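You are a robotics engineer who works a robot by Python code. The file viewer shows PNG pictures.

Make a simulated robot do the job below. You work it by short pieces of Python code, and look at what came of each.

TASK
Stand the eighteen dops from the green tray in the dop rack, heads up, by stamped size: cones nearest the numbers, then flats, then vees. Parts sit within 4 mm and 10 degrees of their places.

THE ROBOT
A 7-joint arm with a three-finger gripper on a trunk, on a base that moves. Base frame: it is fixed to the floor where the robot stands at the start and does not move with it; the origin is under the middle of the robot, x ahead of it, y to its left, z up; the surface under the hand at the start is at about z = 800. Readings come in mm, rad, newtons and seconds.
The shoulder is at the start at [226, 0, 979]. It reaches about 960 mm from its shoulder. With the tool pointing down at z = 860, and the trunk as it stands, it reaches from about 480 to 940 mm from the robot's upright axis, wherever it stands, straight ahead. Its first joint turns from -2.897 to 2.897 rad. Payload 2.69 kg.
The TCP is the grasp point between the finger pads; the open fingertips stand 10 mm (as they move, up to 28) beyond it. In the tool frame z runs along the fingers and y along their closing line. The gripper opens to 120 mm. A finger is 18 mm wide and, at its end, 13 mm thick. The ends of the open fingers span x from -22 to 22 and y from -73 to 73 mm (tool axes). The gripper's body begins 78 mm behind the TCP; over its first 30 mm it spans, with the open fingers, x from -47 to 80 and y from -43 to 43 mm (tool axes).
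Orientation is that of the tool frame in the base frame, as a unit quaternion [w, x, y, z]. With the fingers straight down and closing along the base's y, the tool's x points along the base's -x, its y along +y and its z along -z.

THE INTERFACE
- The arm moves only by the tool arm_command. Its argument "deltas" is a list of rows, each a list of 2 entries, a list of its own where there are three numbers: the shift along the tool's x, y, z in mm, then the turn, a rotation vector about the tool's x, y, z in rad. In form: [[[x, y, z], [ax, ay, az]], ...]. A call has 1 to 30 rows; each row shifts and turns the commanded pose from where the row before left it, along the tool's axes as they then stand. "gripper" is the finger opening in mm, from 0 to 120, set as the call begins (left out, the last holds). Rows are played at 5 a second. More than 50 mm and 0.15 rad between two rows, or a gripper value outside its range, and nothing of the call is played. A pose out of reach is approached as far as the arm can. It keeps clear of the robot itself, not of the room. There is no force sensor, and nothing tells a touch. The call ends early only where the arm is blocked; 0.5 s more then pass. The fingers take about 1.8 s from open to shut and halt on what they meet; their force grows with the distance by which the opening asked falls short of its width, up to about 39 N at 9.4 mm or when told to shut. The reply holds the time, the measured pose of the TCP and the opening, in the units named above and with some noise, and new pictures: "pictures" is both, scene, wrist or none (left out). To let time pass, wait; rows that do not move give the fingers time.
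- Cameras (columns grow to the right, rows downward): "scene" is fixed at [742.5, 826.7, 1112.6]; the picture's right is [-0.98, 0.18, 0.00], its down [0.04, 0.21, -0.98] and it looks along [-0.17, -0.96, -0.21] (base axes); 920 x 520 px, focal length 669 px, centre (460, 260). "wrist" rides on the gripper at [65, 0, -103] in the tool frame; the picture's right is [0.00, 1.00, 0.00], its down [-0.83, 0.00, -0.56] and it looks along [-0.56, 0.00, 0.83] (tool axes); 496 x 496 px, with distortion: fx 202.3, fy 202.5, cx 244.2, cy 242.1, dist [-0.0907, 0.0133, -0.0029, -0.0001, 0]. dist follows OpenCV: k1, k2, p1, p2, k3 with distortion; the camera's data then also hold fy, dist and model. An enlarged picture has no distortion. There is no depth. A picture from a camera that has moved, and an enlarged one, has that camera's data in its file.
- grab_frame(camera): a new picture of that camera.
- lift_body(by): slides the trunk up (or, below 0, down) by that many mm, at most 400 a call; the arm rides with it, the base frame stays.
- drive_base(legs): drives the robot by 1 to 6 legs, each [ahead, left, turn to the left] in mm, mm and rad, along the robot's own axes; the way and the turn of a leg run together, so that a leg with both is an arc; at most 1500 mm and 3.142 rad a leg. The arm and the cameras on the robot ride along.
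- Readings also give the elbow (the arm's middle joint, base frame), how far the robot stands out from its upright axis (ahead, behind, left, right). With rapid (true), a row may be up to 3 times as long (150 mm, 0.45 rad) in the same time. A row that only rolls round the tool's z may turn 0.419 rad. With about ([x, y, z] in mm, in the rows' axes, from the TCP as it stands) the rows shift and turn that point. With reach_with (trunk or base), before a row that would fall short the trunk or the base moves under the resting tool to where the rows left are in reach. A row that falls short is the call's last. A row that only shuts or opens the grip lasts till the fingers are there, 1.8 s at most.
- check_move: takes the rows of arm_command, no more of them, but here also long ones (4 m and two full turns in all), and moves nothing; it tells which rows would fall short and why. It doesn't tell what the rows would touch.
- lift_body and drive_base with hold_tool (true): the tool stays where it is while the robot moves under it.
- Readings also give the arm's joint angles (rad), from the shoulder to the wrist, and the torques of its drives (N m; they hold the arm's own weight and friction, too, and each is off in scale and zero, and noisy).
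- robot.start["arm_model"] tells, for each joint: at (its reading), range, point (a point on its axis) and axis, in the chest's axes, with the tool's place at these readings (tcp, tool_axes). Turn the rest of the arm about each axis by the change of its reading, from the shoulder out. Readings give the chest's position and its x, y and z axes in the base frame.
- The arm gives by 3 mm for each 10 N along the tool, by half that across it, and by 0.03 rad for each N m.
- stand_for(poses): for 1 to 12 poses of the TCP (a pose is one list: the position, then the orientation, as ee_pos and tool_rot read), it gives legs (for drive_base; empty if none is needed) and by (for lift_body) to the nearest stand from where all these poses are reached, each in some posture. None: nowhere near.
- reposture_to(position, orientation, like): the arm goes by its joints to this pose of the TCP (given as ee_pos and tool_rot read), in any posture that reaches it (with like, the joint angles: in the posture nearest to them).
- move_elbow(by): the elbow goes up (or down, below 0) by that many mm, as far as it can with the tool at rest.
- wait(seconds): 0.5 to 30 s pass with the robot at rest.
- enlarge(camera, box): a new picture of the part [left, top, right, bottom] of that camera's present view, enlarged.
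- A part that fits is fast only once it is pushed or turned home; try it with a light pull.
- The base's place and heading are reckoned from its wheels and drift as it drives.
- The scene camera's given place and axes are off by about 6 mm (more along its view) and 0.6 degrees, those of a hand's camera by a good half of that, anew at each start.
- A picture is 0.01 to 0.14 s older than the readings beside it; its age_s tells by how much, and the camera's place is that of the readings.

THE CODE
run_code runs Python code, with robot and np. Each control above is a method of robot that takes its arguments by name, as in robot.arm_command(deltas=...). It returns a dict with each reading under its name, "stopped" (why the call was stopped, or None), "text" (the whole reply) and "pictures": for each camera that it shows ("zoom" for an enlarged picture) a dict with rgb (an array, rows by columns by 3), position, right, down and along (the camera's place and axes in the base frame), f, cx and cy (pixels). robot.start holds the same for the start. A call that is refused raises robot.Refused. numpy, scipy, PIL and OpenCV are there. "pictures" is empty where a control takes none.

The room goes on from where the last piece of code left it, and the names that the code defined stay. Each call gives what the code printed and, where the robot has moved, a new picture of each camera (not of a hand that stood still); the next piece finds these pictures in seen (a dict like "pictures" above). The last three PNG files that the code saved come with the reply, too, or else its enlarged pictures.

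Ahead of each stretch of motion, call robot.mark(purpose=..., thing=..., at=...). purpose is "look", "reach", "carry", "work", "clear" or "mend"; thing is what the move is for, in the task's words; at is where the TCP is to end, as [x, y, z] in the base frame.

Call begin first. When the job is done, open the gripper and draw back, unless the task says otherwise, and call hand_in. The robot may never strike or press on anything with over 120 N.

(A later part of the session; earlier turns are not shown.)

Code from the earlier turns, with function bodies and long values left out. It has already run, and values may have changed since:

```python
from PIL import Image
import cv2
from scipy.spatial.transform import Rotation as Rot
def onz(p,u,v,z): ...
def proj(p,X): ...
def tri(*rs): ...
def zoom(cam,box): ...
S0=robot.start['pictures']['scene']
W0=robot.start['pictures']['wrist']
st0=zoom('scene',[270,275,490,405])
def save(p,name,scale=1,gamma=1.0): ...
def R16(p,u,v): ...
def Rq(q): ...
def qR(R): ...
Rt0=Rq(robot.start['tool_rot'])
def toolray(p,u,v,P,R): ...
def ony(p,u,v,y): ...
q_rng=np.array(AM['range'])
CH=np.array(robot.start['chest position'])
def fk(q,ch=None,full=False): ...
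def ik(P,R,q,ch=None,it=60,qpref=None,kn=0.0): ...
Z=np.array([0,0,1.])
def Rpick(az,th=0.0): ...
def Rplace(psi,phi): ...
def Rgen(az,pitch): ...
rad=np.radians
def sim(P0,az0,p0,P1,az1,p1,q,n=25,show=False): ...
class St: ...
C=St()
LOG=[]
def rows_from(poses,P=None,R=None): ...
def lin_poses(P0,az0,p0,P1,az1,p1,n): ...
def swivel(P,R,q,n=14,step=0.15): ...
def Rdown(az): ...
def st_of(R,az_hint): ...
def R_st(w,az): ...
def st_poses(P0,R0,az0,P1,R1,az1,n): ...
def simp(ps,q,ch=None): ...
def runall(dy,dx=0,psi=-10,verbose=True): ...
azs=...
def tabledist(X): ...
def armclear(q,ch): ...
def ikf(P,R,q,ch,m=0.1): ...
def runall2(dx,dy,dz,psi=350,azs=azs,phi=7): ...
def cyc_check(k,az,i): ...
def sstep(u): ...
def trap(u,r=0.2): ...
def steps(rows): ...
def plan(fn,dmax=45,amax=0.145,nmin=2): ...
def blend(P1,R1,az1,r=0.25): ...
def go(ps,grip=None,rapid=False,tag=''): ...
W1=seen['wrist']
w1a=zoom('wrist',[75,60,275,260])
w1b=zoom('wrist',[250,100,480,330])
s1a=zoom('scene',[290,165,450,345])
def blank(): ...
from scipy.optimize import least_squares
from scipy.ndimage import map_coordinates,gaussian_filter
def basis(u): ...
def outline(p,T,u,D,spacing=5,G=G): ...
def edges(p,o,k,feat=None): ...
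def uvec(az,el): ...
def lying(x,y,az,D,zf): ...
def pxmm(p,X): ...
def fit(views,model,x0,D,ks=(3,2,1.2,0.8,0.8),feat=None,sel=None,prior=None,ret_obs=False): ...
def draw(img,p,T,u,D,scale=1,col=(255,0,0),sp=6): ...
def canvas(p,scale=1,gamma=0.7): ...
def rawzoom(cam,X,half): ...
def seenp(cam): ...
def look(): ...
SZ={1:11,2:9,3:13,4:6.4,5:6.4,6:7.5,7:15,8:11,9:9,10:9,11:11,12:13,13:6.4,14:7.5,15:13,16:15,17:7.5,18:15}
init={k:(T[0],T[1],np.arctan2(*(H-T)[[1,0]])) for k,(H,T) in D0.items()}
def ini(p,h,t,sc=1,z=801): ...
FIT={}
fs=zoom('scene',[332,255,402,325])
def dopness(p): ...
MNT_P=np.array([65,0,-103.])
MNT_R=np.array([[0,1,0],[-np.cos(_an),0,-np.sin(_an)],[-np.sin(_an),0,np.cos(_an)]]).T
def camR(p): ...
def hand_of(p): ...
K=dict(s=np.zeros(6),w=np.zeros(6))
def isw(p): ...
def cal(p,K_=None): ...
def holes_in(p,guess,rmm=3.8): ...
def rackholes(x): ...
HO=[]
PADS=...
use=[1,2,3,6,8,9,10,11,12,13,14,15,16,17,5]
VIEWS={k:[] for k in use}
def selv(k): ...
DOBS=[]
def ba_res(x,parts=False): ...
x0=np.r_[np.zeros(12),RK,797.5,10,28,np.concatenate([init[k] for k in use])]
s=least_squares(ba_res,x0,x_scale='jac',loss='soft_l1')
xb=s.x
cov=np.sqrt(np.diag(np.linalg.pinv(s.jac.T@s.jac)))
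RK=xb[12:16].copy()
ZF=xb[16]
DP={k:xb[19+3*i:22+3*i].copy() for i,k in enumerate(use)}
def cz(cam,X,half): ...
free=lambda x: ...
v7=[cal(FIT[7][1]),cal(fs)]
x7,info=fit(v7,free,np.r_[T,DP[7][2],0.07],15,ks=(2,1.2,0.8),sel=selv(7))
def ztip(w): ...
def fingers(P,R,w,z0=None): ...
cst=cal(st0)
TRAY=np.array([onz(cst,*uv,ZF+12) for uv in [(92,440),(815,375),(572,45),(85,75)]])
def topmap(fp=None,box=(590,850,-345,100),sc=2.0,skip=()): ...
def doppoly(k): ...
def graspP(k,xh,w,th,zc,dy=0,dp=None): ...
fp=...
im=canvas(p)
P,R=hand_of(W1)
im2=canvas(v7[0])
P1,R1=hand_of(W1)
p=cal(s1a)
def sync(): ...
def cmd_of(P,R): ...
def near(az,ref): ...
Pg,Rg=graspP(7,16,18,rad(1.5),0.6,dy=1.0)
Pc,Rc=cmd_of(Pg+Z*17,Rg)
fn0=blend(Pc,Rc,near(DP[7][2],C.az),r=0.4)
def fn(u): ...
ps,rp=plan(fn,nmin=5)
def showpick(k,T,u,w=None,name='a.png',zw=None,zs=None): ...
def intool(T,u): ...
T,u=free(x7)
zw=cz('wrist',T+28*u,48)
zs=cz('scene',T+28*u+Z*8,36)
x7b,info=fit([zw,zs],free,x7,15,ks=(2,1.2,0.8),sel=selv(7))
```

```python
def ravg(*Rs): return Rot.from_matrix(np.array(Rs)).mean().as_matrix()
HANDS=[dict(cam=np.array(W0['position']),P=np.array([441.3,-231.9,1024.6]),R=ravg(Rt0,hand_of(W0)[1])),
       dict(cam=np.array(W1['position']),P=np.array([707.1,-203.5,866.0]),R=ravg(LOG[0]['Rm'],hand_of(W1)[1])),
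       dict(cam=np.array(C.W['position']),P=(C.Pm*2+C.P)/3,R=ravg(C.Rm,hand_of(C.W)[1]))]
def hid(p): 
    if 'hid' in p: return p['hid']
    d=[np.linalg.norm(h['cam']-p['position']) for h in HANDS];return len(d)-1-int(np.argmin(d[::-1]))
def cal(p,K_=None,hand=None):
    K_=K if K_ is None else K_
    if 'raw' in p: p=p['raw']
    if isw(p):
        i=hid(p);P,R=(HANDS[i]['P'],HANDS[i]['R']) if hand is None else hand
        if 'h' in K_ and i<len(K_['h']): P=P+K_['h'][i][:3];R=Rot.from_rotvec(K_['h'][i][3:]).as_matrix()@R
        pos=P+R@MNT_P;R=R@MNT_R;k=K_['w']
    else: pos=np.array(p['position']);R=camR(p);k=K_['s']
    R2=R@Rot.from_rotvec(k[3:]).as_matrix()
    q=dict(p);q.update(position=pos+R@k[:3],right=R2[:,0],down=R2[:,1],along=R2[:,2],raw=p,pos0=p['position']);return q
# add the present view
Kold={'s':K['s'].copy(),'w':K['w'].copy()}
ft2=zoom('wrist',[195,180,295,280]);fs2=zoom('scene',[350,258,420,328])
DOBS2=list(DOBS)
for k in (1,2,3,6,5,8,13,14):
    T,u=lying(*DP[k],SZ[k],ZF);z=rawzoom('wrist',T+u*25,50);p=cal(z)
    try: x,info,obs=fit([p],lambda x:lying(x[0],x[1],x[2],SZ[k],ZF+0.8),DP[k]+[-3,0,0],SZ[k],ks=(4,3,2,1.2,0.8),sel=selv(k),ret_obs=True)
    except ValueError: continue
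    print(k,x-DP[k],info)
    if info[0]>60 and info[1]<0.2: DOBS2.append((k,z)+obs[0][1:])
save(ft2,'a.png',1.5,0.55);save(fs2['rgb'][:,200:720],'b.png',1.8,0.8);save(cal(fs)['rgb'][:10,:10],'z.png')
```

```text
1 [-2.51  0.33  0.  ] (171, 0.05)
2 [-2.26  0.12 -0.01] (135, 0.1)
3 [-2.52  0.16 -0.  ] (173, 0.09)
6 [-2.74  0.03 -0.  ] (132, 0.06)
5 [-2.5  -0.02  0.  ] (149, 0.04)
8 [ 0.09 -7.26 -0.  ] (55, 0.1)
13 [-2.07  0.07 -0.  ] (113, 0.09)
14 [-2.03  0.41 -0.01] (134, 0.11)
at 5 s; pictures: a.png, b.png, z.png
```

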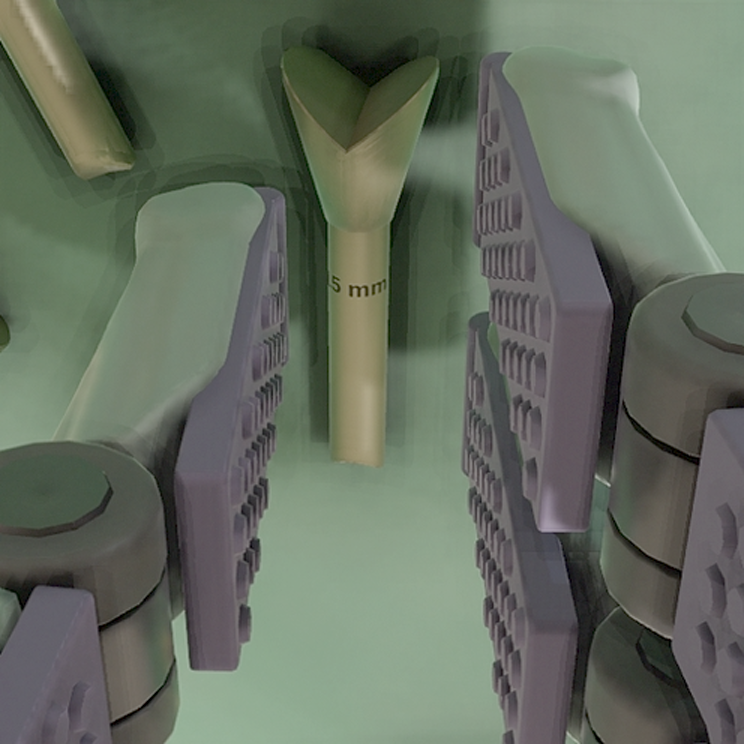

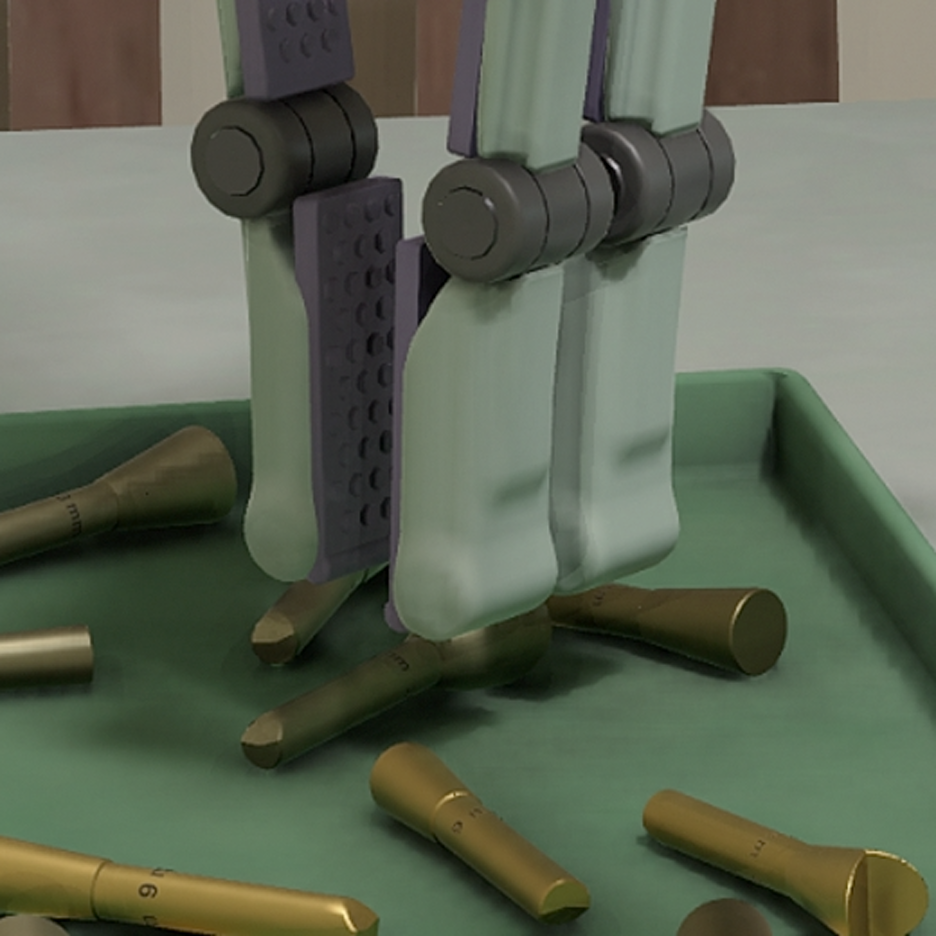

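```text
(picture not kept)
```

```python
DOBS2=[(k,p['raw'] if 'raw' in p else p,o,e,sc) for k,p,o,e,sc in DOBS2]
PADS2=PADS+[(ft2,17.7,[((9,-1),(284,192)),((-9,-1),(287,365)),((22,1),(481,55)),((4,1),(475,243)),((-4,1),(468,316)),((-22,1),(463,472))],1.5)]
def sp(u,v): return np.array([(u+.5)/1.8-.5+200,(v+.5)/1.8-.5])
SF=[(fs,1,21.6,[('kA',sp(305,180)),('kS',sp(262,88))]),(fs2,2,17.7,[('kA',sp(467,225)),('kS',sp(230,160)),('tS',sp(327,580)),('tA',sp(389,624))])]
NH=3;nb=23+6*NH
def ba_res(x,parts=False):
    K_=dict(s=x[0:6],w=x[6:12],h=x[23:nb].reshape(NH,6));rk=x[12:16];zf=x[16];zt={120:x[17],21.6:x[18],17.7:x[19]};r={}
    r['prior']=np.r_[x[0:3]/np.array([5,5,8]),x[3:6]/0.009,x[6:9]/2.5,x[9:12]/0.005,(x[17]-10)/1.5,(K_['h']/np.array([.6,.6,.6,.002,.002,.002])).ravel(),(x[20]-13)/2,(x[21]-9)/3,(x[22]-54)/4,(x[18]-x[19]-0.3)/0.3]
    Hs=rackholes(rk);r['holes']=np.concatenate([((proj(cal(p,K_),np.array([Hs[k] for k in h]))-np.array([v[:2] for v in h.values()]))/(p['f']*0.0006)).ravel() for p,h in HO])
    def hp(i): return HANDS[i]['P']+K_['h'][i][:3],Rot.from_rotvec(K_['h'][i][3:]).as_matrix()@HANDS[i]['R']
    rr=[]
    for p,w,pts,sc in PADS2:
        P,R=hp(hid(p));X=np.array([P+R@np.array([a[0],a[1]*w/2,zt[w]]) for a,_ in pts]);uv=(np.array([b for _,b in pts])+.5)/sc-.5
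        rr.append(((proj(cal(p,K_),X)-uv)/(p['f']*0.003)).ravel())
    r['pads']=np.concatenate(rr);rr=[]
    for p,i,w,pts in SF:
        P,R=hp(i);F=dict(kA=[-13-x[20],w/2+x[21],zt[w]-x[22]],kS=[-x[20],-w/2-x[21],zt[w]-x[22]],tS=[-9,-w/2,zt[w]],tA=[-22,w/2,zt[w]])
        rr.append(((proj(cal(p,K_),np.array([P+R@np.array(F[n]) for n,_ in pts]))-np.array([b for _,b in pts]))/1.5).ravel())
    r['sf']=np.concatenate(rr);rr=[];cache={}
    for k,p,o,e,sc in DOBS2:
        i=nb+3*use.index(k);T,u=lying(*x[i:i+3],SZ[k],zf)
        if id(p) not in cache: cache[id(p)]=cal(p,K_)
        rr.append(((proj(cache[id(p)],T+np.outer(o[:,0],u)+o[:,1:4])-e)*o[:,6:8]).sum(1)/sc/0.3*np.sqrt(6/len(o)))
    r['dops']=np.concatenate(rr)
    return r if parts else np.concatenate(list(r.values()))
x0=np.r_[xb[:19],25.9,13,9,54,np.zeros(6*NH),xb[19:]]
s=least_squares(ba_res,x0,x_scale='jac',loss='soft_l1');xc=s.x
CV=np.linalg.pinv(s.jac.T@s.jac);cov=np.sqrt(np.diag(CV))
np.set_printoptions(precision=3)
print('scene',xc[:3],np.degrees(xc[3:6]),cov[:3]);print('wrist',xc[6:9],np.degrees(xc[9:12]),cov[6:9],np.degrees(cov[9:12]));print('rack',xc[12:16],cov[12:16],'zf,tips,knuckle',xc[16:23],cov[16:23])
print(xc[23:nb].reshape(NH,6)*[1,1,1,1000,1000,1000]);print('floor+tip',xc[16]+xc[19],np.sqrt(CV[16,16]+CV[19,19]+2*CV[16,19]))
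print({k:(round(float(np.sqrt(np.mean(v**2))),2),len(v)) for k,v in ba_res(xc,True).items()});print(ba_res(xc,True)['sf'])
np.set_printoptions(precision=2);blank()
```

```text
scene [ 2.154 -5.278  0.838] [ 0.095  0.061 -0.306] [2.278 1.637 1.519]
wrist [-1.323 -1.854  1.594] [-0.326  0.056 -0.104] [0.281 0.812 1.182] [0.09  0.104 0.104]
rack [746.487 230.187 824.123  -0.001] [1.057 0.814 1.491 0.002] zf,tips,knuckle [802.53    9.658  27.652  27.446  10.283  13.481  50.42 ] [1.477 1.391 1.446 1.443 0.34  0.275 0.368]
[[-0.042  0.273 -0.07   0.79   0.522  0.711]
 [ 0.624 -0.457 -0.085 -0.045 -1.02  -0.557]
 [-0.449  0.128  0.106  0.149 -0.88   0.164]]
floor+tip 829.9768637944758 0.49808725504084284
{'prior': (0.61, 35), 'holes': (0.13, 72), 'pads': (0.5, 36), 'sf': (1.0, 12), 'dops': (0.21, 6230)}
[-0.561 -0.671  0.382  0.106  0.335 -0.133 -0.228  0.691 -0.343 -0.681 -2.942 -1.098]
at 5 s; pictures: z.png
```

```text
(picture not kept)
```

```python
K['s']=xc[:6].copy();K['w']=xc[6:12].copy();RK=xc[12:16].copy();ZF=xc[16]
for i in range(NH): h=xc[23+6*i:29+6*i];HANDS[i]['P']=HANDS[i]['P']+h[:3];HANDS[i]['R']=Rot.from_rotvec(h[3:]).as_matrix()@HANDS[i]['R']
sh=np.mean([xc[nb+3*i:nb+3*i+2]-DP[k][:2] for i,k in enumerate(use)],0)
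for k in (4,7,18): DP[k][:2]+=sh
for i,k in enumerate(use): DP[k]=xc[nb+3*i:nb+3*i+3].copy()
cst=cal(st0);TRAY=np.array([onz(cst,*uv,ZF+12) for uv in [(92,440),(815,375),(572,45),(85,75)]])
def ztip(w): return 27.45+(np.sqrt(57.5**2-((w-36)/2)**2)-np.sqrt(57.5**2-9.15**2))
def sync():
    look();Pc_,Rc_=hand_of(C.W)
    C.Ph=(3*C.Pm+C.P+np.array([-0.2,-0.2,-0.3]))/4;C.Rh=ravg(C.Rm,Rc_);HANDS.append(dict(cam=np.array(C.W['position']),P=C.Ph.copy(),R=C.Rh.copy()))
    C.dP=C.Ph-C.P;C.dR=C.Rh@C.R.T
    print('  hand',C.Ph,'dR',(Rot.from_matrix(C.dR).as_rotvec()*1000).round(1),'cam-cmd',Pc_-C.P)
    LOG[-1].update(Pc=Pc_,Rc=Rc_)
def cz(cam,X,half):
    p=rawzoom(cam,X,half)
    if cam=='wrist': p['hid']=len(HANDS)-1
    return cal(p)
def seenp(cam):
    if cam=='scene': return cal(S0)
    C.W['hid']=len(HANDS)-1;return cal(C.W)
C.Ph,C.Rh=HANDS[2]['P'],HANDS[2]['R'];C.dP=C.Ph-C.P;C.dR=C.Rh@C.R.T
T,u=lying(*DP[7],15,ZF);zw=cz('wrist',T+28*u,48);zs=cz('scene',T+28*u+Z*8,36)
x,info=fit([zw,zs],lambda x:lying(x[0],x[1],x[2],15,ZF),DP[7],15,ks=(3,2,1.2,0.8),sel=selv(7));print(x,info,intool(*lying(*x,15,ZF)));DP[7]=x
showpick(7,*lying(*x,15,ZF),zw=zw,zs=zs,name='b.png')
Pg,Rg=graspP(7,16,17.7,rad(1.5),0.3,dy=0.8)
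print(Pg,'from',C.Ph,'in tool',C.Rh.T@(Pg-C.Ph))
Image.fromarray(topmap(fingers(Pg,Rg,17.7),box=(630,730,-300,-190),sc=4)).save('a.png')
```

```text
[ 698.65 -212.37   -2.27] (180, 0.09) (array([-30.87,  -2.18,  42.12]), array([18.78, -1.46, 36.22]), array([ 0.99,  0.01, -0.12]))
[ 675.65 -238.26  830.85] from [ 676.43 -235.78  846.8 ] in tool [ 2.92 -0.93 15.87]
at 5 s; pictures: b.png, a.png
```

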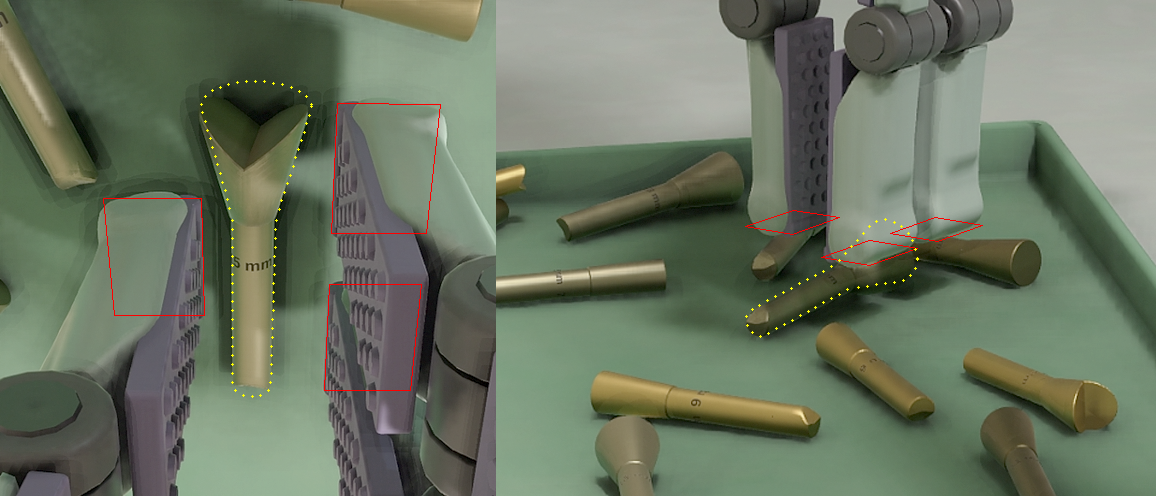

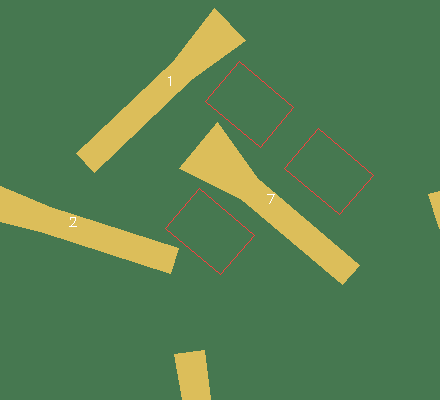

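```python
def line(Pc,Rc,n,az=None):
    fn=blend(Pc,Rc,C.az if az is None else az,r=0.5); return [fn(u) for u in np.linspace(0,1,n+1)[1:]]
Pc,Rc=cmd_of(Pg,Rg)
go(line(Pc,Rc,3),tag='down7');sync()
T,u=lying(*DP[7],15,ZF);zw=cz('wrist',T+28*u,48);zs=cz('scene',T+28*u+Z*8,25)
print(intool(T,u))
showpick(7,T,u,zw=zw,zs=zs)
```

```text
down7 rows 3 t 6.1 stop None cmd [ 676.27 -238.61  831.34] err [-0.07  0.11  1.36] rot(mrad) [3. 3. 4.] w 17.7 elbow [565.8, 99.7, 1050.3] chest z 978.3
  q [-0.39  1.77  1.51  1.74  1.38  1.62  0.91] tq [-1.9, 13.31, -9.12, -1.71, 0.06, 0.01, 0.21]
  hand [ 676.17 -238.58  832.28] dR [1.6 1.  5.4] cam-cmd [ 1.43 -0.67 -0.09]
(array([-33.82,  -0.48,  27.48]), array([15.86, -0.28, 21.87]), array([ 0.99,  0.  , -0.11]))
at 6 s; pictures: scene, wrist, a.png
```

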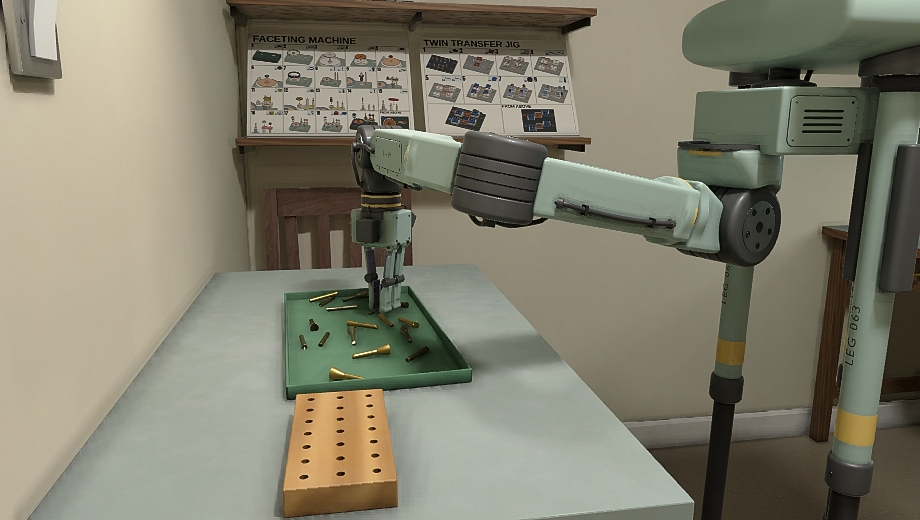

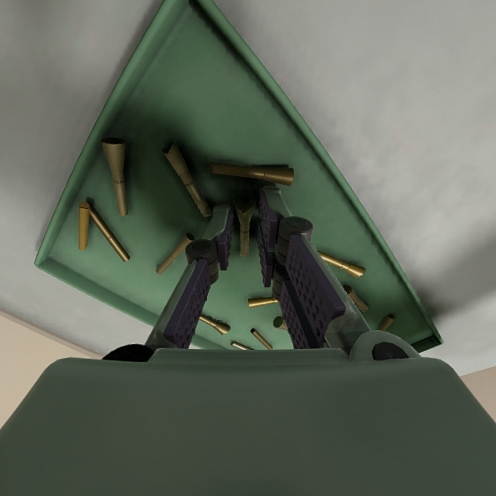

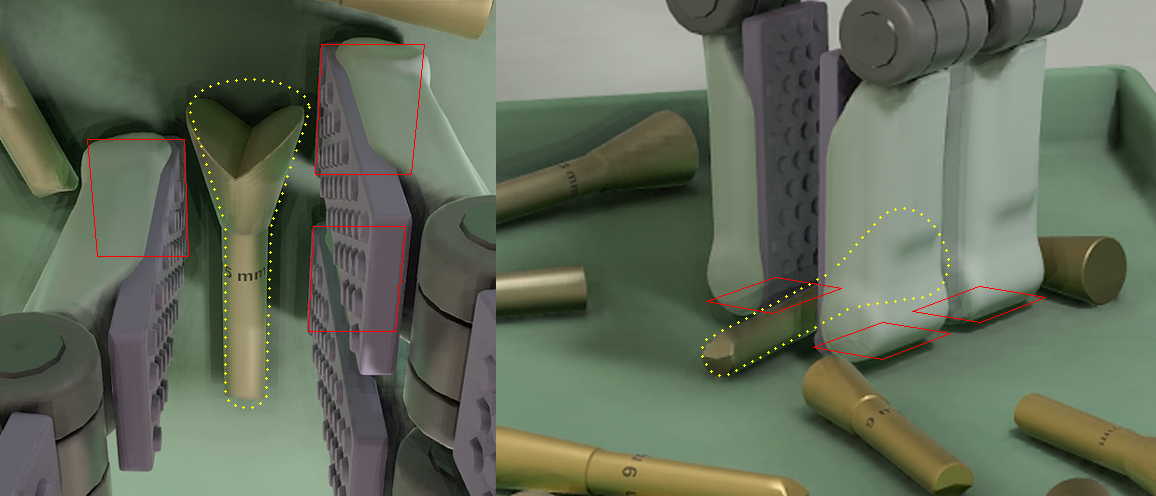

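```python
look();print(hand_of(C.W)[0]-C.P)
z=cz('scene',C.Ph+C.Rh@np.array([-8,10,27]),16);im=canvas(z,1.4,0.6)
for F in fingers(C.Ph,C.Rh,C.w):
    Ff=F.copy();Ff[:,2]=ZF
    for X,c in ((F,(255,0,0)),(Ff,(0,255,255))):
        for q in proj(z,X): cv2.circle(im,tuple(((q+.5)*1.4-.5).round().astype(int).tolist()),2,c,-1)
Image.fromarray(im).save('a.png')
```

```text
[ 1.43 -0.67 -0.09]
at 6 s; pictures: a.png
```

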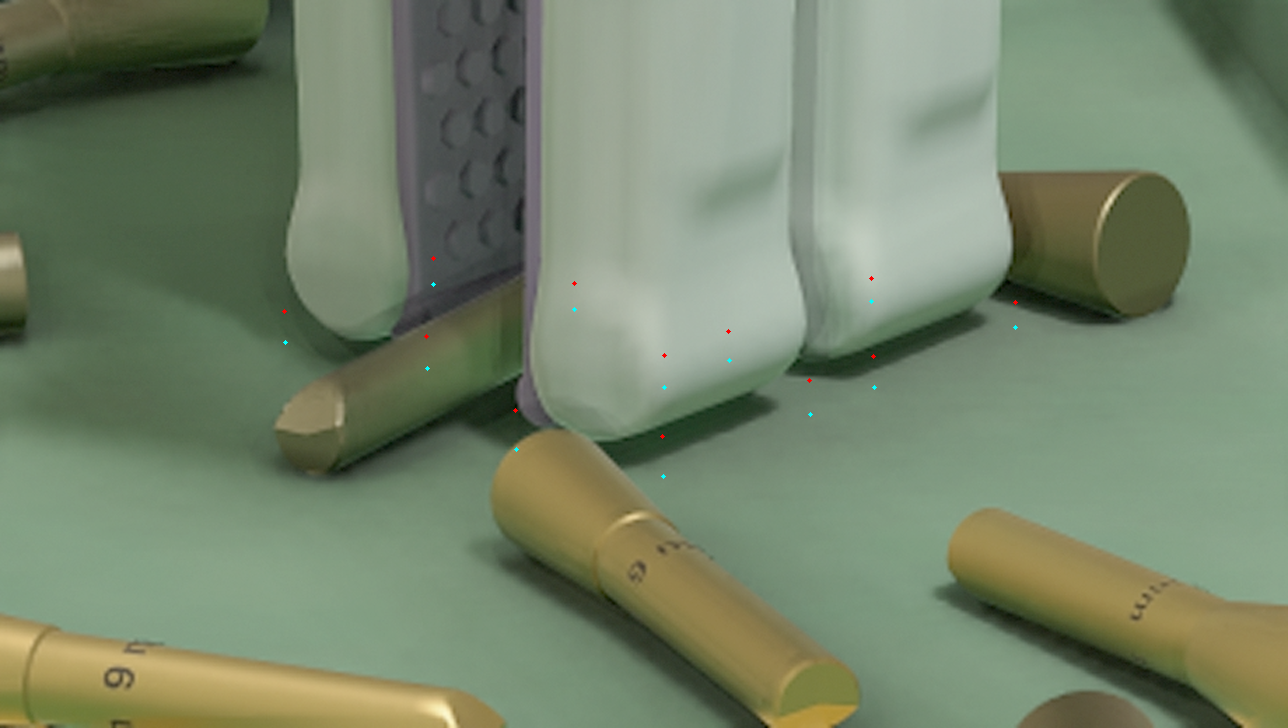

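```python
go([(C.P.copy(),C.R.copy())],grip=8,tag='close7');sync()
T,u=lying(*DP[7],15,ZF);zw=cz('wrist',T+28*u,42);zs=cz('scene',T+28*u+Z*8,25)
showpick(7,T,u,zw=zw,zs=zs)
```

```text
close7 rows 1 t 6.8 stop None cmd [ 676.27 -238.61  831.34] err [-0.37  0.51  0.96] rot(mrad) [4. 4. 2.] w 12.4 elbow [567.7, 103.5, 1048.2] chest z 978.3
  q [-0.39  1.77  1.51  1.74  1.38  1.62  0.91] tq [-0.72, 13.49, -9.09, -2.31, 0.18, -0.3, 0.16]
  hand [ 675.94 -238.28  831.98] dR [2.6 2.1 4.2] cam-cmd [ 1.12 -0.17 -0.53]
at 7 s; pictures: scene, wrist, a.png
```

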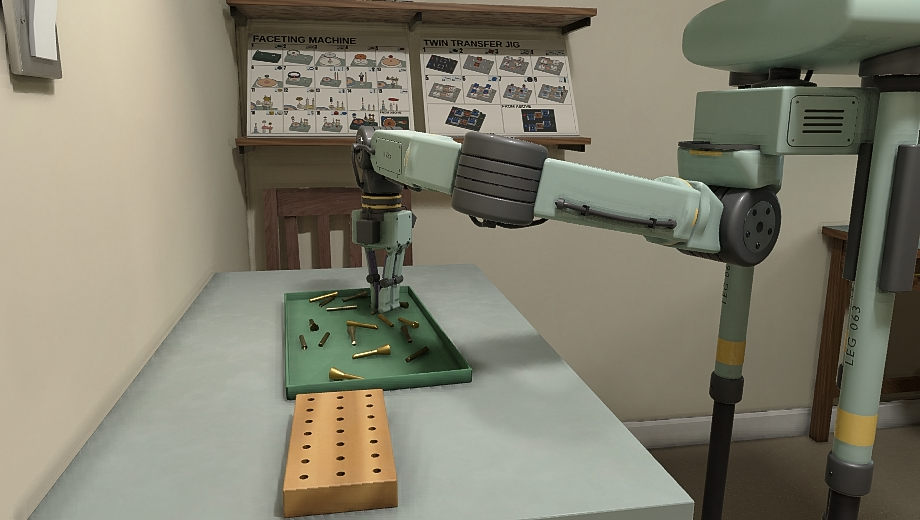

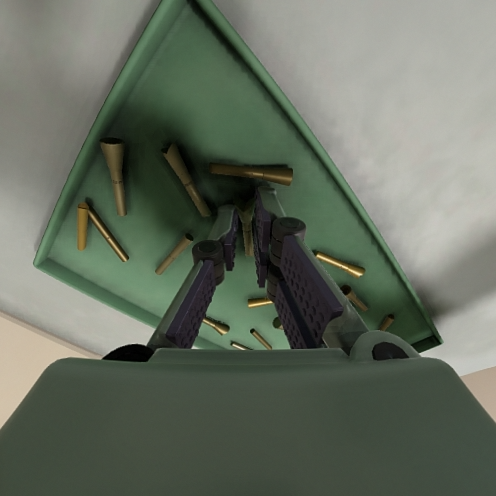

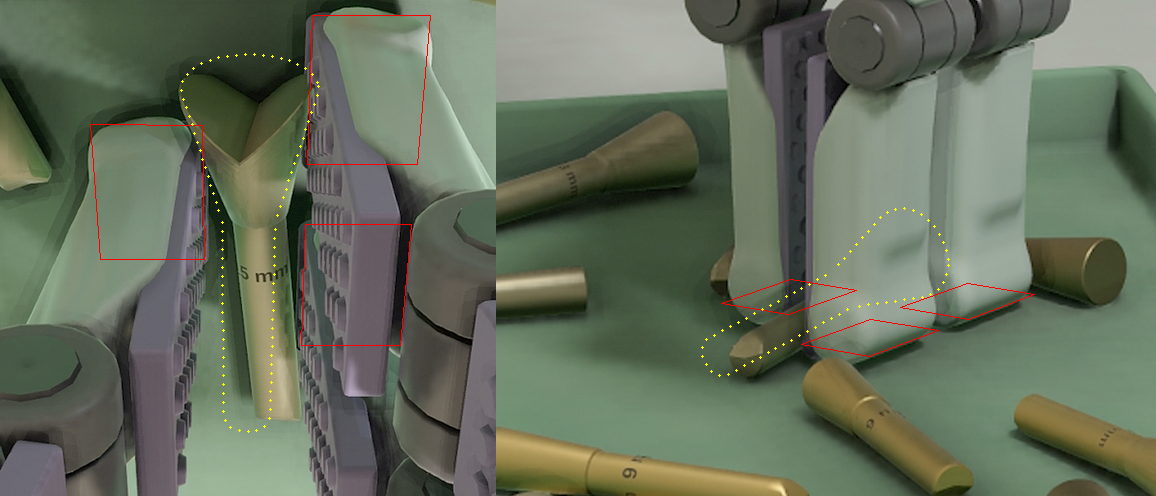

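```python
def lograd(p):
    if 'lg' not in p: p['lg']=np.log(gaussian_filter(p['rgb'].astype(float),(0.8,0.8,0))+12)
    return p['lg']
def inhand(x,P=None,R=None):
    "x: tail in tool (3), lean in y, lean in z"
    P=C.Ph if P is None else P;R=C.Rh if R is None else R
    u=np.array([1,x[3],x[4]]);u/=np.linalg.norm(u);return P+R@x[:3],R@u
def Rupright(xh,psi,extra=0.0):
    "hand orientation that stands the held dop upright, fingers heading psi; extra: lean of the hand downward"
    u=np.array([1,xh[3],xh[4]]);u/=np.linalg.norm(u);zt=np.array([0,0,1.])-u*u[2];zt/=np.linalg.norm(zt)
    return Rplace(psi,extra)@np.stack([u,np.cross(zt,u),zt],1).T
def carry(P1,R1,az1,zc,d0=0.08,up=0.3,dn=0.35):
    P0_,R0_=C.P.copy(),C.R.copy();w0,a0=st_of(R0_,C.az);w1,a1=st_of(R1,az1)
    def fn(u):
        s=float(trap((u-d0)/(1-d0),0.17));p=P0_+(P1-P0_)*s
        p[2]=P0_[2]+(zc-P0_[2])*float(sstep(u/up))+(P1[2]-zc)*float(sstep((u-1+dn)/dn))
        return p,R_st(w0+(w1-w0)*s,a0+(a1-a0)*s)
    return fn
def chk(ps):
    t=robot.check_move(deltas=rows_from(ps))['text'];return t
XH=np.array([-33.8,4.3,27.3,-0.113,-0.112])
HOLE=rackholes(RK)[(2,0)];psi=rad(348)
Rp=Rupright(XH,psi);Pp=HOLE+Z*35-Rp@XH[:3]
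ps,rp=plan(carry(Pp,Rp,psi,905))
Q=[];q=C.q
for p,r in ps: q=ikf(p,r,q,CH);Q.append(q)
print(len(ps),rp,steps(rows_from(ps)),Q[-1],fk(Q[-1],None,True)[2][3],[int(armclear(q,CH)) for q in Q[::3]],armclear(Q[-1],CH));print(chk(ps))
robot.mark(purpose='carry',thing='15 mm vee dop',at=(Pp-Z*44).tolist())
go(ps,rapid=rp,tag='carry7');sync()
T,u=inhand(XH);zw=cz('wrist',T+15*u,50);zs=cz('scene',T+5*u,60)
showpick(7,T,u,zw=zw,zs=zs)
```

```text
23 False (np.float64(24.604878317864948), np.float64(0.13939297734726613)) [-1.75  0.99  1.47  2.27  2.33  0.57 -0.2 ] [205.32 304.02 783.65] [223, 236, 251, 255, 238, 182, 123, 86] 84.39716493188324
every row is in reach
carry7 rows 23 t 11.7 stop None cmd [753.68 157.49 896.  ] err [ 0.52  0.91 -0.5 ] rot(mrad) [ 0. -5. -3.] w 12.4 elbow [206.7, 300.1, 777.5] chest z 980.2
  q [-1.76  0.96  1.46  2.27  2.32  0.58 -0.17] tq [-1.29, 8.29, -8.36, 2.45, 0.23, -1.55, 0.25]
  hand [754.02 158.12 895.55] dR [-1.1 -4.6 -1. ] cam-cmd [ 0.84 -0.62 -1.93]
at 12 s; pictures: scene, wrist, a.png
```

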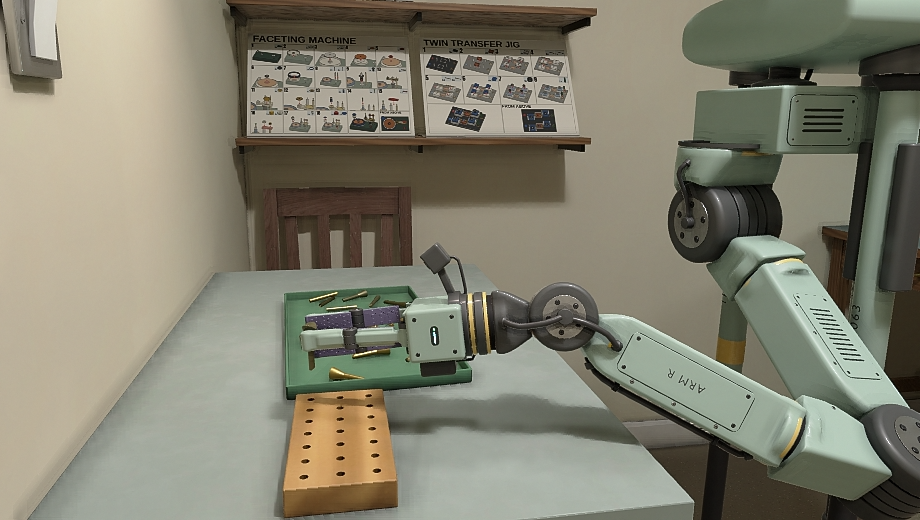

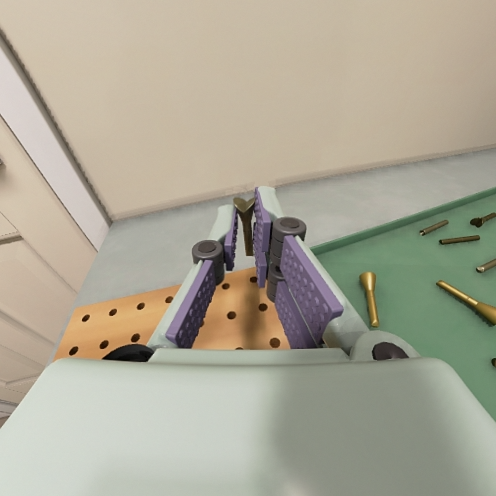

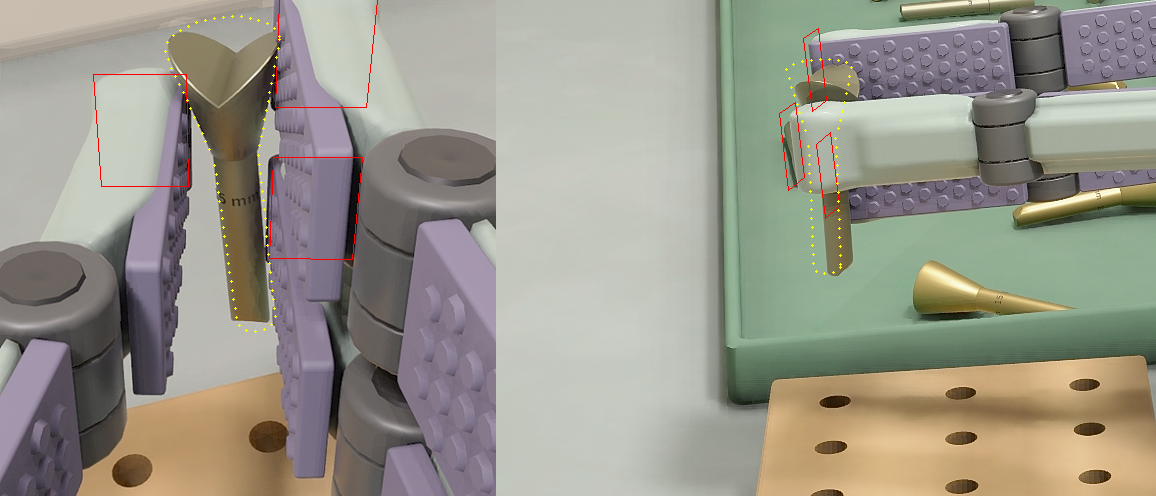

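```python
def selh(k):
    vee=k in (2,4,7,8,15,17)
    def f(p,o):
        if isw(p): return (o[:,0]>2.5)&(o[:,0]<(43 if vee else 51))
        return (o[:,0]>3)&(o[:,0]<12)
    return f
T,u=inhand(XH);zw=cz('wrist',T+25*u,42);zs=cz('scene',T+18*u,43)
pri=lambda x:np.array([(x[0]-XH[0])/1.0*0.2,(x[4]-XH[4])/0.03*0.2])
xh,info=fit([zw,zs],inhand,XH+[0,0,-1.5,0,0],15,ks=(1.5,1.0,0.7,0.6),feat=lograd,sel=selh(7),prior=pri);print(xh,info)
showpick(7,*inhand(xh),zw=zw,zs=zs)
def elbow_to(q,P,R,zt,ch=CH):
    q=q.copy()
    for i in range(200):
        p,r,pts,axs=fk(q,ch,True);e=zt-pts[3][2]
        if abs(e)<2:break
        J=np.vstack([np.cross(axs,p-pts).T/300,axs.T]);v=np.linalg.svd(J)[2][-1]
        g=(fk(q+v*1e-3,ch,True)[2][3][2]-pts[3][2])/1e-3
        q=ikf(P,R,q+v*np.clip(e/g,-0.05,0.05),ch)
    return q
order=[7,16,18,15,12,3,8,1,11,2,9,10,17,6,14,4,13,5]
SLOT={k:(2-i%3,i//3) for i,k in enumerate(order)}
azs.update({8:116,18:334})
def runrest(q,i0,psi=348,phi=5):
    out=[]
    P=rackholes(RK)[SLOT[order[i0]]]+[-25,5,28];R=Rplace(rad(psi),rad(phi));az=rad(psi)
    q=ikf(P+Z*20,R,q,CH);q=ikf(P,R,q,CH);print('now',int(armclear(q,CH)),q)
    for k in order[i0+1:]:
        a=near(DP[k][2],rad(azs[k]));Pk,Rk=graspP(k,14,14,0.02,0);Q=[];Pk=Pk+Z*40
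        for p,r in st_poses(P+Z*45,R,az,Pk,Rk,a,16): q=ikf(p,r,q,CH);Q.append(q)
        P=rackholes(RK)[SLOT[k]]+[-25,5,28];qk=q
        for p,r in st_poses(Pk,Rk,a,P+Z*40,R,az,16)+[(P+Z*20,R),(P,R)]: q=ikf(p,r,q,CH);Q.append(q)
        Q=np.array(Q);mg=np.minimum(Q-q_rng[:,0],q_rng[:,1]-Q).min(0)
        print(k,'clear',int(armclear(q,CH)),'elbow',int(fk(q,None,True)[2][3][2]),'q5,6',q[4:6],'margin %.2f j%d'%(mg.min(),mg.argmin()+1))
runrest(C.q,0);runrest(elbow_to(C.q,*fk(C.q),850),0)
```

```text
[-32.34   3.52  23.88  -0.09  -0.08] (116, 0.1)
now 44 [-1.83  0.86  1.57  2.24  2.32  0.51 -0.15]
16 clear 59 elbow 767 q5,6 [2.35 0.45] margin 0.15 j4
18 clear 67 elbow 770 q5,6 [2.3  0.43] margin 0.13 j4
15 clear 62 elbow 819 q5,6 [2.44 0.31] margin 0.08 j6
12 clear 69 elbow 835 q5,6 [2.5  0.26] margin 0.12 j2
3 clear 72 elbow 841 q5,6 [2.45 0.24] margin 0.03 j4
8 clear 41 elbow 730 q5,6 [2.   0.56] margin 0.01 j7
1 clear 60 elbow 774 q5,6 [2.   0.41] margin 0.07 j4
11 clear 68 elbow 781 q5,6 [1.93 0.39] margin 0.08 j4
2 clear 60 elbow 809 q5,6 [1.9  0.31] margin 0.04 j4
9 clear 66 elbow 818 q5,6 [1.84 0.28] margin 0.15 j4
10 clear 71 elbow 820 q5,6 [1.74 0.28] margin 0.15 j4
17 clear 73 elbow 882 q5,6 [1.58 0.09] margin 0.10 j2
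6 clear 73 elbow 955 q5,6 [ 1.69 -0.13] margin -0.06 j2
14 clear 73 elbow 924 q5,6 [ 2.68 -0.05] margin 0.04 j2
4 clear 73 elbow 991 q5,6 [ 1.8  -0.24] margin 0.03 j2
13 clear 73 elbow 1034 q5,6 [ 1.7  -0.38] margin 0.10 j2
5 clear 73 elbow 935 q5,6 [-0.38  0.13] margin -0.26 j2
now 59 [-1.81  1.08  1.67  2.24  2.58  0.37 -0.55]
16 clear 61 elbow 780 q5,6 [2.41 0.41] margin 0.08 j2
18 clear 69 elbow 787 q5,6 [2.37 0.39] margin 0.13 j4
15 clear 62 elbow 819 q5,6 [2.44 0.31] margin 0.08 j6
12 clear 69 elbow 835 q5,6 [2.5  0.26] margin 0.12 j2
3 clear 72 elbow 841 q5,6 [2.45 0.24] margin 0.03 j4
8 clear 41 elbow 730 q5,6 [2.   0.56] margin 0.01 j7
1 clear 60 elbow 774 q5,6 [2.   0.41] margin 0.07 j4
11 clear 68 elbow 781 q5,6 [1.93 0.39] margin 0.08 j4
2 clear 60 elbow 809 q5,6 [1.9  0.31] margin 0.04 j4
9 clear 66 elbow 818 q5,6 [1.84 0.28] margin 0.15 j4
10 clear 71 elbow 820 q5,6 [1.74 0.28] margin 0.15 j4
17 clear 73 elbow 882 q5,6 [1.58 0.09] margin 0.10 j2
6 clear 73 elbow 955 q5,6 [ 1.69 -0.13] margin -0.06 j2
14 clear 73 elbow 924 q5,6 [ 2.68 -0.05] margin 0.04 j2
4 clear 73 elbow 991 q5,6 [ 1.8  -0.24] margin 0.03 j2
13 clear 73 elbow 1034 q5,6 [ 1.7  -0.38] margin 0.10 j2
5 clear 73 elbow 935 q5,6 [-0.38  0.13] margin -0.26 j2
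at 12 s; pictures: a.png
```

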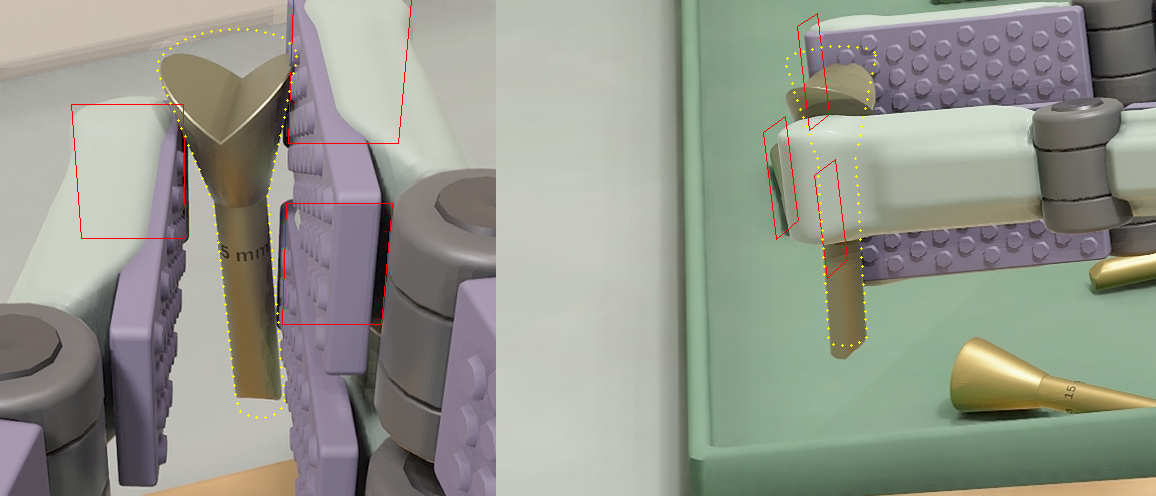

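```python
def runrest(q,i0,ch,psi=348,phi=5):
    P=rackholes(RK)[SLOT[order[i0]]]+[-25,5,28];R=Rplace(rad(psi),rad(phi));az=rad(psi)
    q=ikf(P+Z*20,R,q,ch);q=ikf(P,R,q,ch);out=[(order[i0],int(armclear(q,ch)),q[4].round(1))]
    for k in order[i0+1:]:
        a=near(DP[k][2],rad(azs[k]));Pk,Rk=graspP(k,14,14,0.02,0);Q=[];Pk=Pk+Z*40
        for p,r in st_poses(P+Z*45,R,az,Pk,Rk,a,16): q=ikf(p,r,q,ch);Q.append(q)
        P=rackholes(RK)[SLOT[k]]+[-25,5,28];qk=q
        for p,r in st_poses(Pk,Rk,a,P+Z*40,R,az,16)+[(P+Z*20,R),(P,R)]: q=ikf(p,r,q,ch);Q.append(q)
        Q=np.array(Q);mg=np.minimum(Q-q_rng[:,0],q_rng[:,1]-Q).min(0)
        out.append((k,int(armclear(q,ch)),round(float(mg.min()),2)))
    print(' '.join('%d:%d(%.2f)'%o for o in out))
Pn,Rn=fk(C.q)
for dz in (0,55):
    q=C.q.copy()
    for d in np.linspace(0,dz,6): q=ikf(Pn,Rn,q,CH+[0,0,d])
    print(dz,q,fk(q,CH+[0,0,dz],True)[2][3]);runrest(q,0,CH+[0,0,dz])
    q2=elbow_to(q,Pn,Rn,880,CH+[0,0,dz]);print(q2);runrest(q2,0,CH+[0,0,dz])
p=cal(S0)
for uv in [(693,502),(476,264)]: print(onz(p,*uv,800))
z=cz('scene',np.array([470,220,840.]),85);im=canvas(z)
pts=fk(C.q,C.last['chest position'],True)[2]
cv2.polylines(im,[proj(z,pts[[3,5]]).round().astype(np.int32)],False,(255,0,0),1)
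for y in (180,220,260): cv2.circle(im,tuple(proj(z,np.array([458,y,800.]))[0].round().astype(int).tolist()),3,(0,255,255),-1)
print(pxmm(z,np.array([458,220,800.])));Image.fromarray(im).save('a.png')
```

```text
0 [-1.76  0.96  1.46  2.27  2.32  0.58 -0.17] [205.51 298.9  775.86]
7:44(2.30) 16:59(0.15) 18:67(0.13) 15:62(0.08) 12:69(0.12) 3:72(0.03) 8:41(0.01) 1:60(0.07) 11:68(0.08) 2:60(0.04) 9:66(0.15) 10:71(0.15) 17:73(0.10) 6:73(-0.06) 14:73(0.04) 4:73(0.03) 13:73(0.10) 5:73(-0.26)
[-1.77  1.3   1.62  2.27  2.7   0.37 -0.76]
7:65(2.70) 16:61(0.01) 18:69(0.13) 15:62(0.08) 12:69(0.12) 3:72(0.03) 8:41(0.01) 1:60(0.07) 11:68(0.08) 2:60(0.04) 9:66(0.15) 10:71(0.15) 17:73(0.10) 6:73(-0.06) 14:73(0.04) 4:73(0.03) 13:73(0.10) 5:73(-0.26)
55 [-1.83  0.9   1.61  2.23  2.35  0.48 -0.08] [188.05 281.11 809.08]
7:55(2.30) 16:65(0.16) 18:71(0.16) 15:71(0.07) 12:73(0.10) 3:73(0.04) 8:56(0.01) 1:71(0.06) 11:73(0.07) 2:61(0.03) 9:73(0.14) 10:66(0.09) 17:55(0.12) 6:72(0.18) 14:73(-0.52) 4:73(0.06) 13:73(0.10) 5:48(0.01)
[-1.8   1.14  1.71  2.23  2.7   0.33 -0.59]
7:67(2.70) 16:66(0.06) 18:72(0.16) 15:71(0.08) 12:73(0.10) 3:73(0.04) 8:56(0.01) 1:71(0.06) 11:73(0.07) 2:61(0.03) 9:73(0.14) 10:66(0.09) 17:55(0.12) 6:72(0.18) 14:73(-0.52) 4:73(0.06) 13:73(0.10) 5:48(0.01)
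[455.42 361.33 800.  ]
[ 452.13 -567.36  800.  ]
2.9281129347471087
at 12 s; pictures: a.png
```

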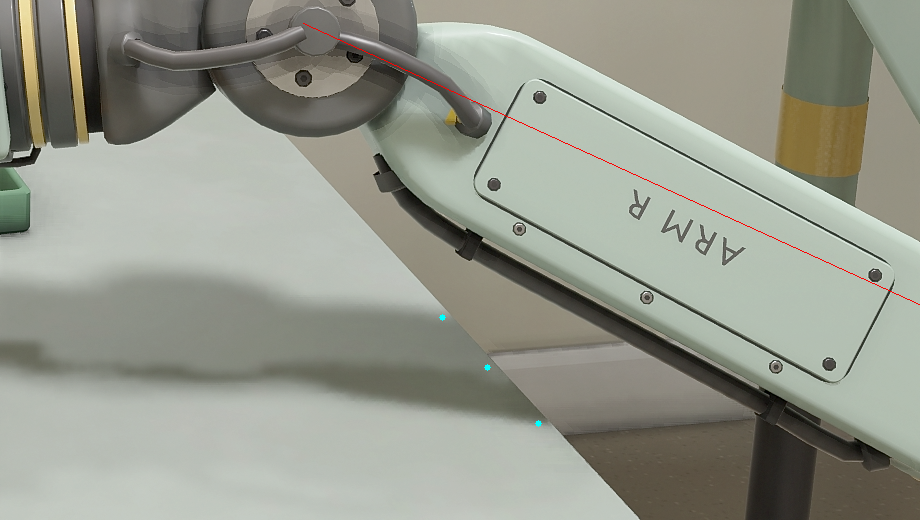

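```python
r=robot.lift_body(by=55,hold_tool=True);print(r['text'])
C.last=r;C.Pm=np.array(r['ee_pos']);C.Rm=Rq(r['tool_rot']);C.q=np.array(r['joint angles']);C.w=r['width'];CH=np.array(r['chest position'])
print('err',C.Pm-C.P,Rot.from_matrix(C.Rm@C.R.T).as_rotvec()*1000);LOG.append(dict(tag='lift'));sync()
def locate_wrist(tiles,RK_,hand0):
    "hand pose that puts the rack's holes where the wrist pictures show them"
    P,R=hand0;Hs=rackholes(RK_);obs=[]
    for it in range(2):
        obs=[(p,holes_in(cal(p,hand=(P,R)),{k:X for k,X in Hs.items() if k not in FILLED})) for p in tiles];obs=[o for o in obs if o[1]]
        if not obs: return P,R,0,0
        def res(x):
            h=(hand0[0]+x[:3],Rot.from_rotvec(x[3:]).as_matrix()@hand0[1])
            return np.r_[np.concatenate([((proj(cal(p,hand=h),np.array([Hs[k] for k in o]))-np.array([v[:2] for v in o.values()]))/(p['f']*0.0008)).ravel() for p,o in obs]),x[:3]/1.5,x[3:]/0.003]
        s=least_squares(res,np.zeros(6),loss='soft_l1',x_scale=[1,1,1,.003,.003,.003]);x=s.x
        P,R=hand0[0]+x[:3],Rot.from_rotvec(x[3:]).as_matrix()@hand0[1]
    C.wobs=obs
    return P,R,sum(len(o) for _,o in obs),round(float(np.sqrt(np.mean(s.fun[:-6]**2))),2)
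def locate_rack(p,RK_):
    h=holes_in(p,{k:X for k,X in rackholes(RK_).items() if k not in FILLED})
    def res(x):
        Hs=rackholes([x[0],x[1],RK_[2],x[2]]);return (proj(p,np.array([Hs[k] for k in h]))-np.array([v[:2] for v in h.values()])).ravel()
    s=least_squares(res,RK_[[0,1,3]],loss='soft_l1',x_scale=[1,1,.01]);return np.array([s.x[0],s.x[1],RK_[2],s.x[2]]),len(h),round(float(np.sqrt(np.mean(s.fun**2))),2)
FILLED=set()
def wtile(box):
    p=zoom('wrist',box);p['hid']=len(HANDS)-1;return p
sr=cal(zoom('scene',[260,385,430,490]));print(locate_rack(sr,RK),RK)
tl=[wtile([55,255,185,385]),wtile([190,235,310,355])]
P,R,n,e=locate_wrist(tl,RK,(C.Ph,C.Rh));print(P-C.Ph,Rot.from_matrix(R@C.Rh.T).as_rotvec()*1000,n,e)
ims=[]
for p in tl:
    q=cal(p,hand=(P,R));im=canvas(q)
    for X in rackholes(RK).values(): cv2.circle(im,tuple(proj(q,X)[0].round().astype(int).tolist()),2,(255,0,0),-1)
    ims.append(im)
Image.fromarray(np.hstack(ims)).save('a.png')
```

```text
t: 13.0
ee_pos: [754.2, 158.5, 895.9]
tool_rot: [0.031, 0.734, -0.121, 0.668]
width: 12.4
joint angles: [-1.826, 0.911, 1.607, 2.231, 2.363, 0.478, -0.096]
joint torques: [-1.89, 7.63, -7.74, 2.72, 0.24, -1.54, 0.23]
elbow: [189.9, 283.1, 809.1]
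trunk travel left (down, up): [-611.0, 3.0]
robot x, y, heading: [0.4, -2.7, -0.003]
stands out: [785.0, 306.0, 359.0, 306.0]
chest position: [125.2, 0.8, 1034.3]
chest axes: [[1.0, 0.0, 0.0001], [0.0, 1.0, 0.0], [-0.0001, 0.0, 1.0]]
err [ 0.52  1.01 -0.1 ] [ 3.43 -5.31 -0.8 ]
  hand [754.02 158.2  895.85] dR [ 1.5 -5.   0.3] cam-cmd [ 0.76  0.55 -0.43]
(array([746.51, 230.16, 824.12,  -0.  ]), 20, 0.91) [746.49 230.19 824.12  -0.  ]
[-2.4  -0.59 -1.92] [-0.26  1.25  1.1 ] 6 0.41
at 13 s; pictures: scene, wrist, a.png
```

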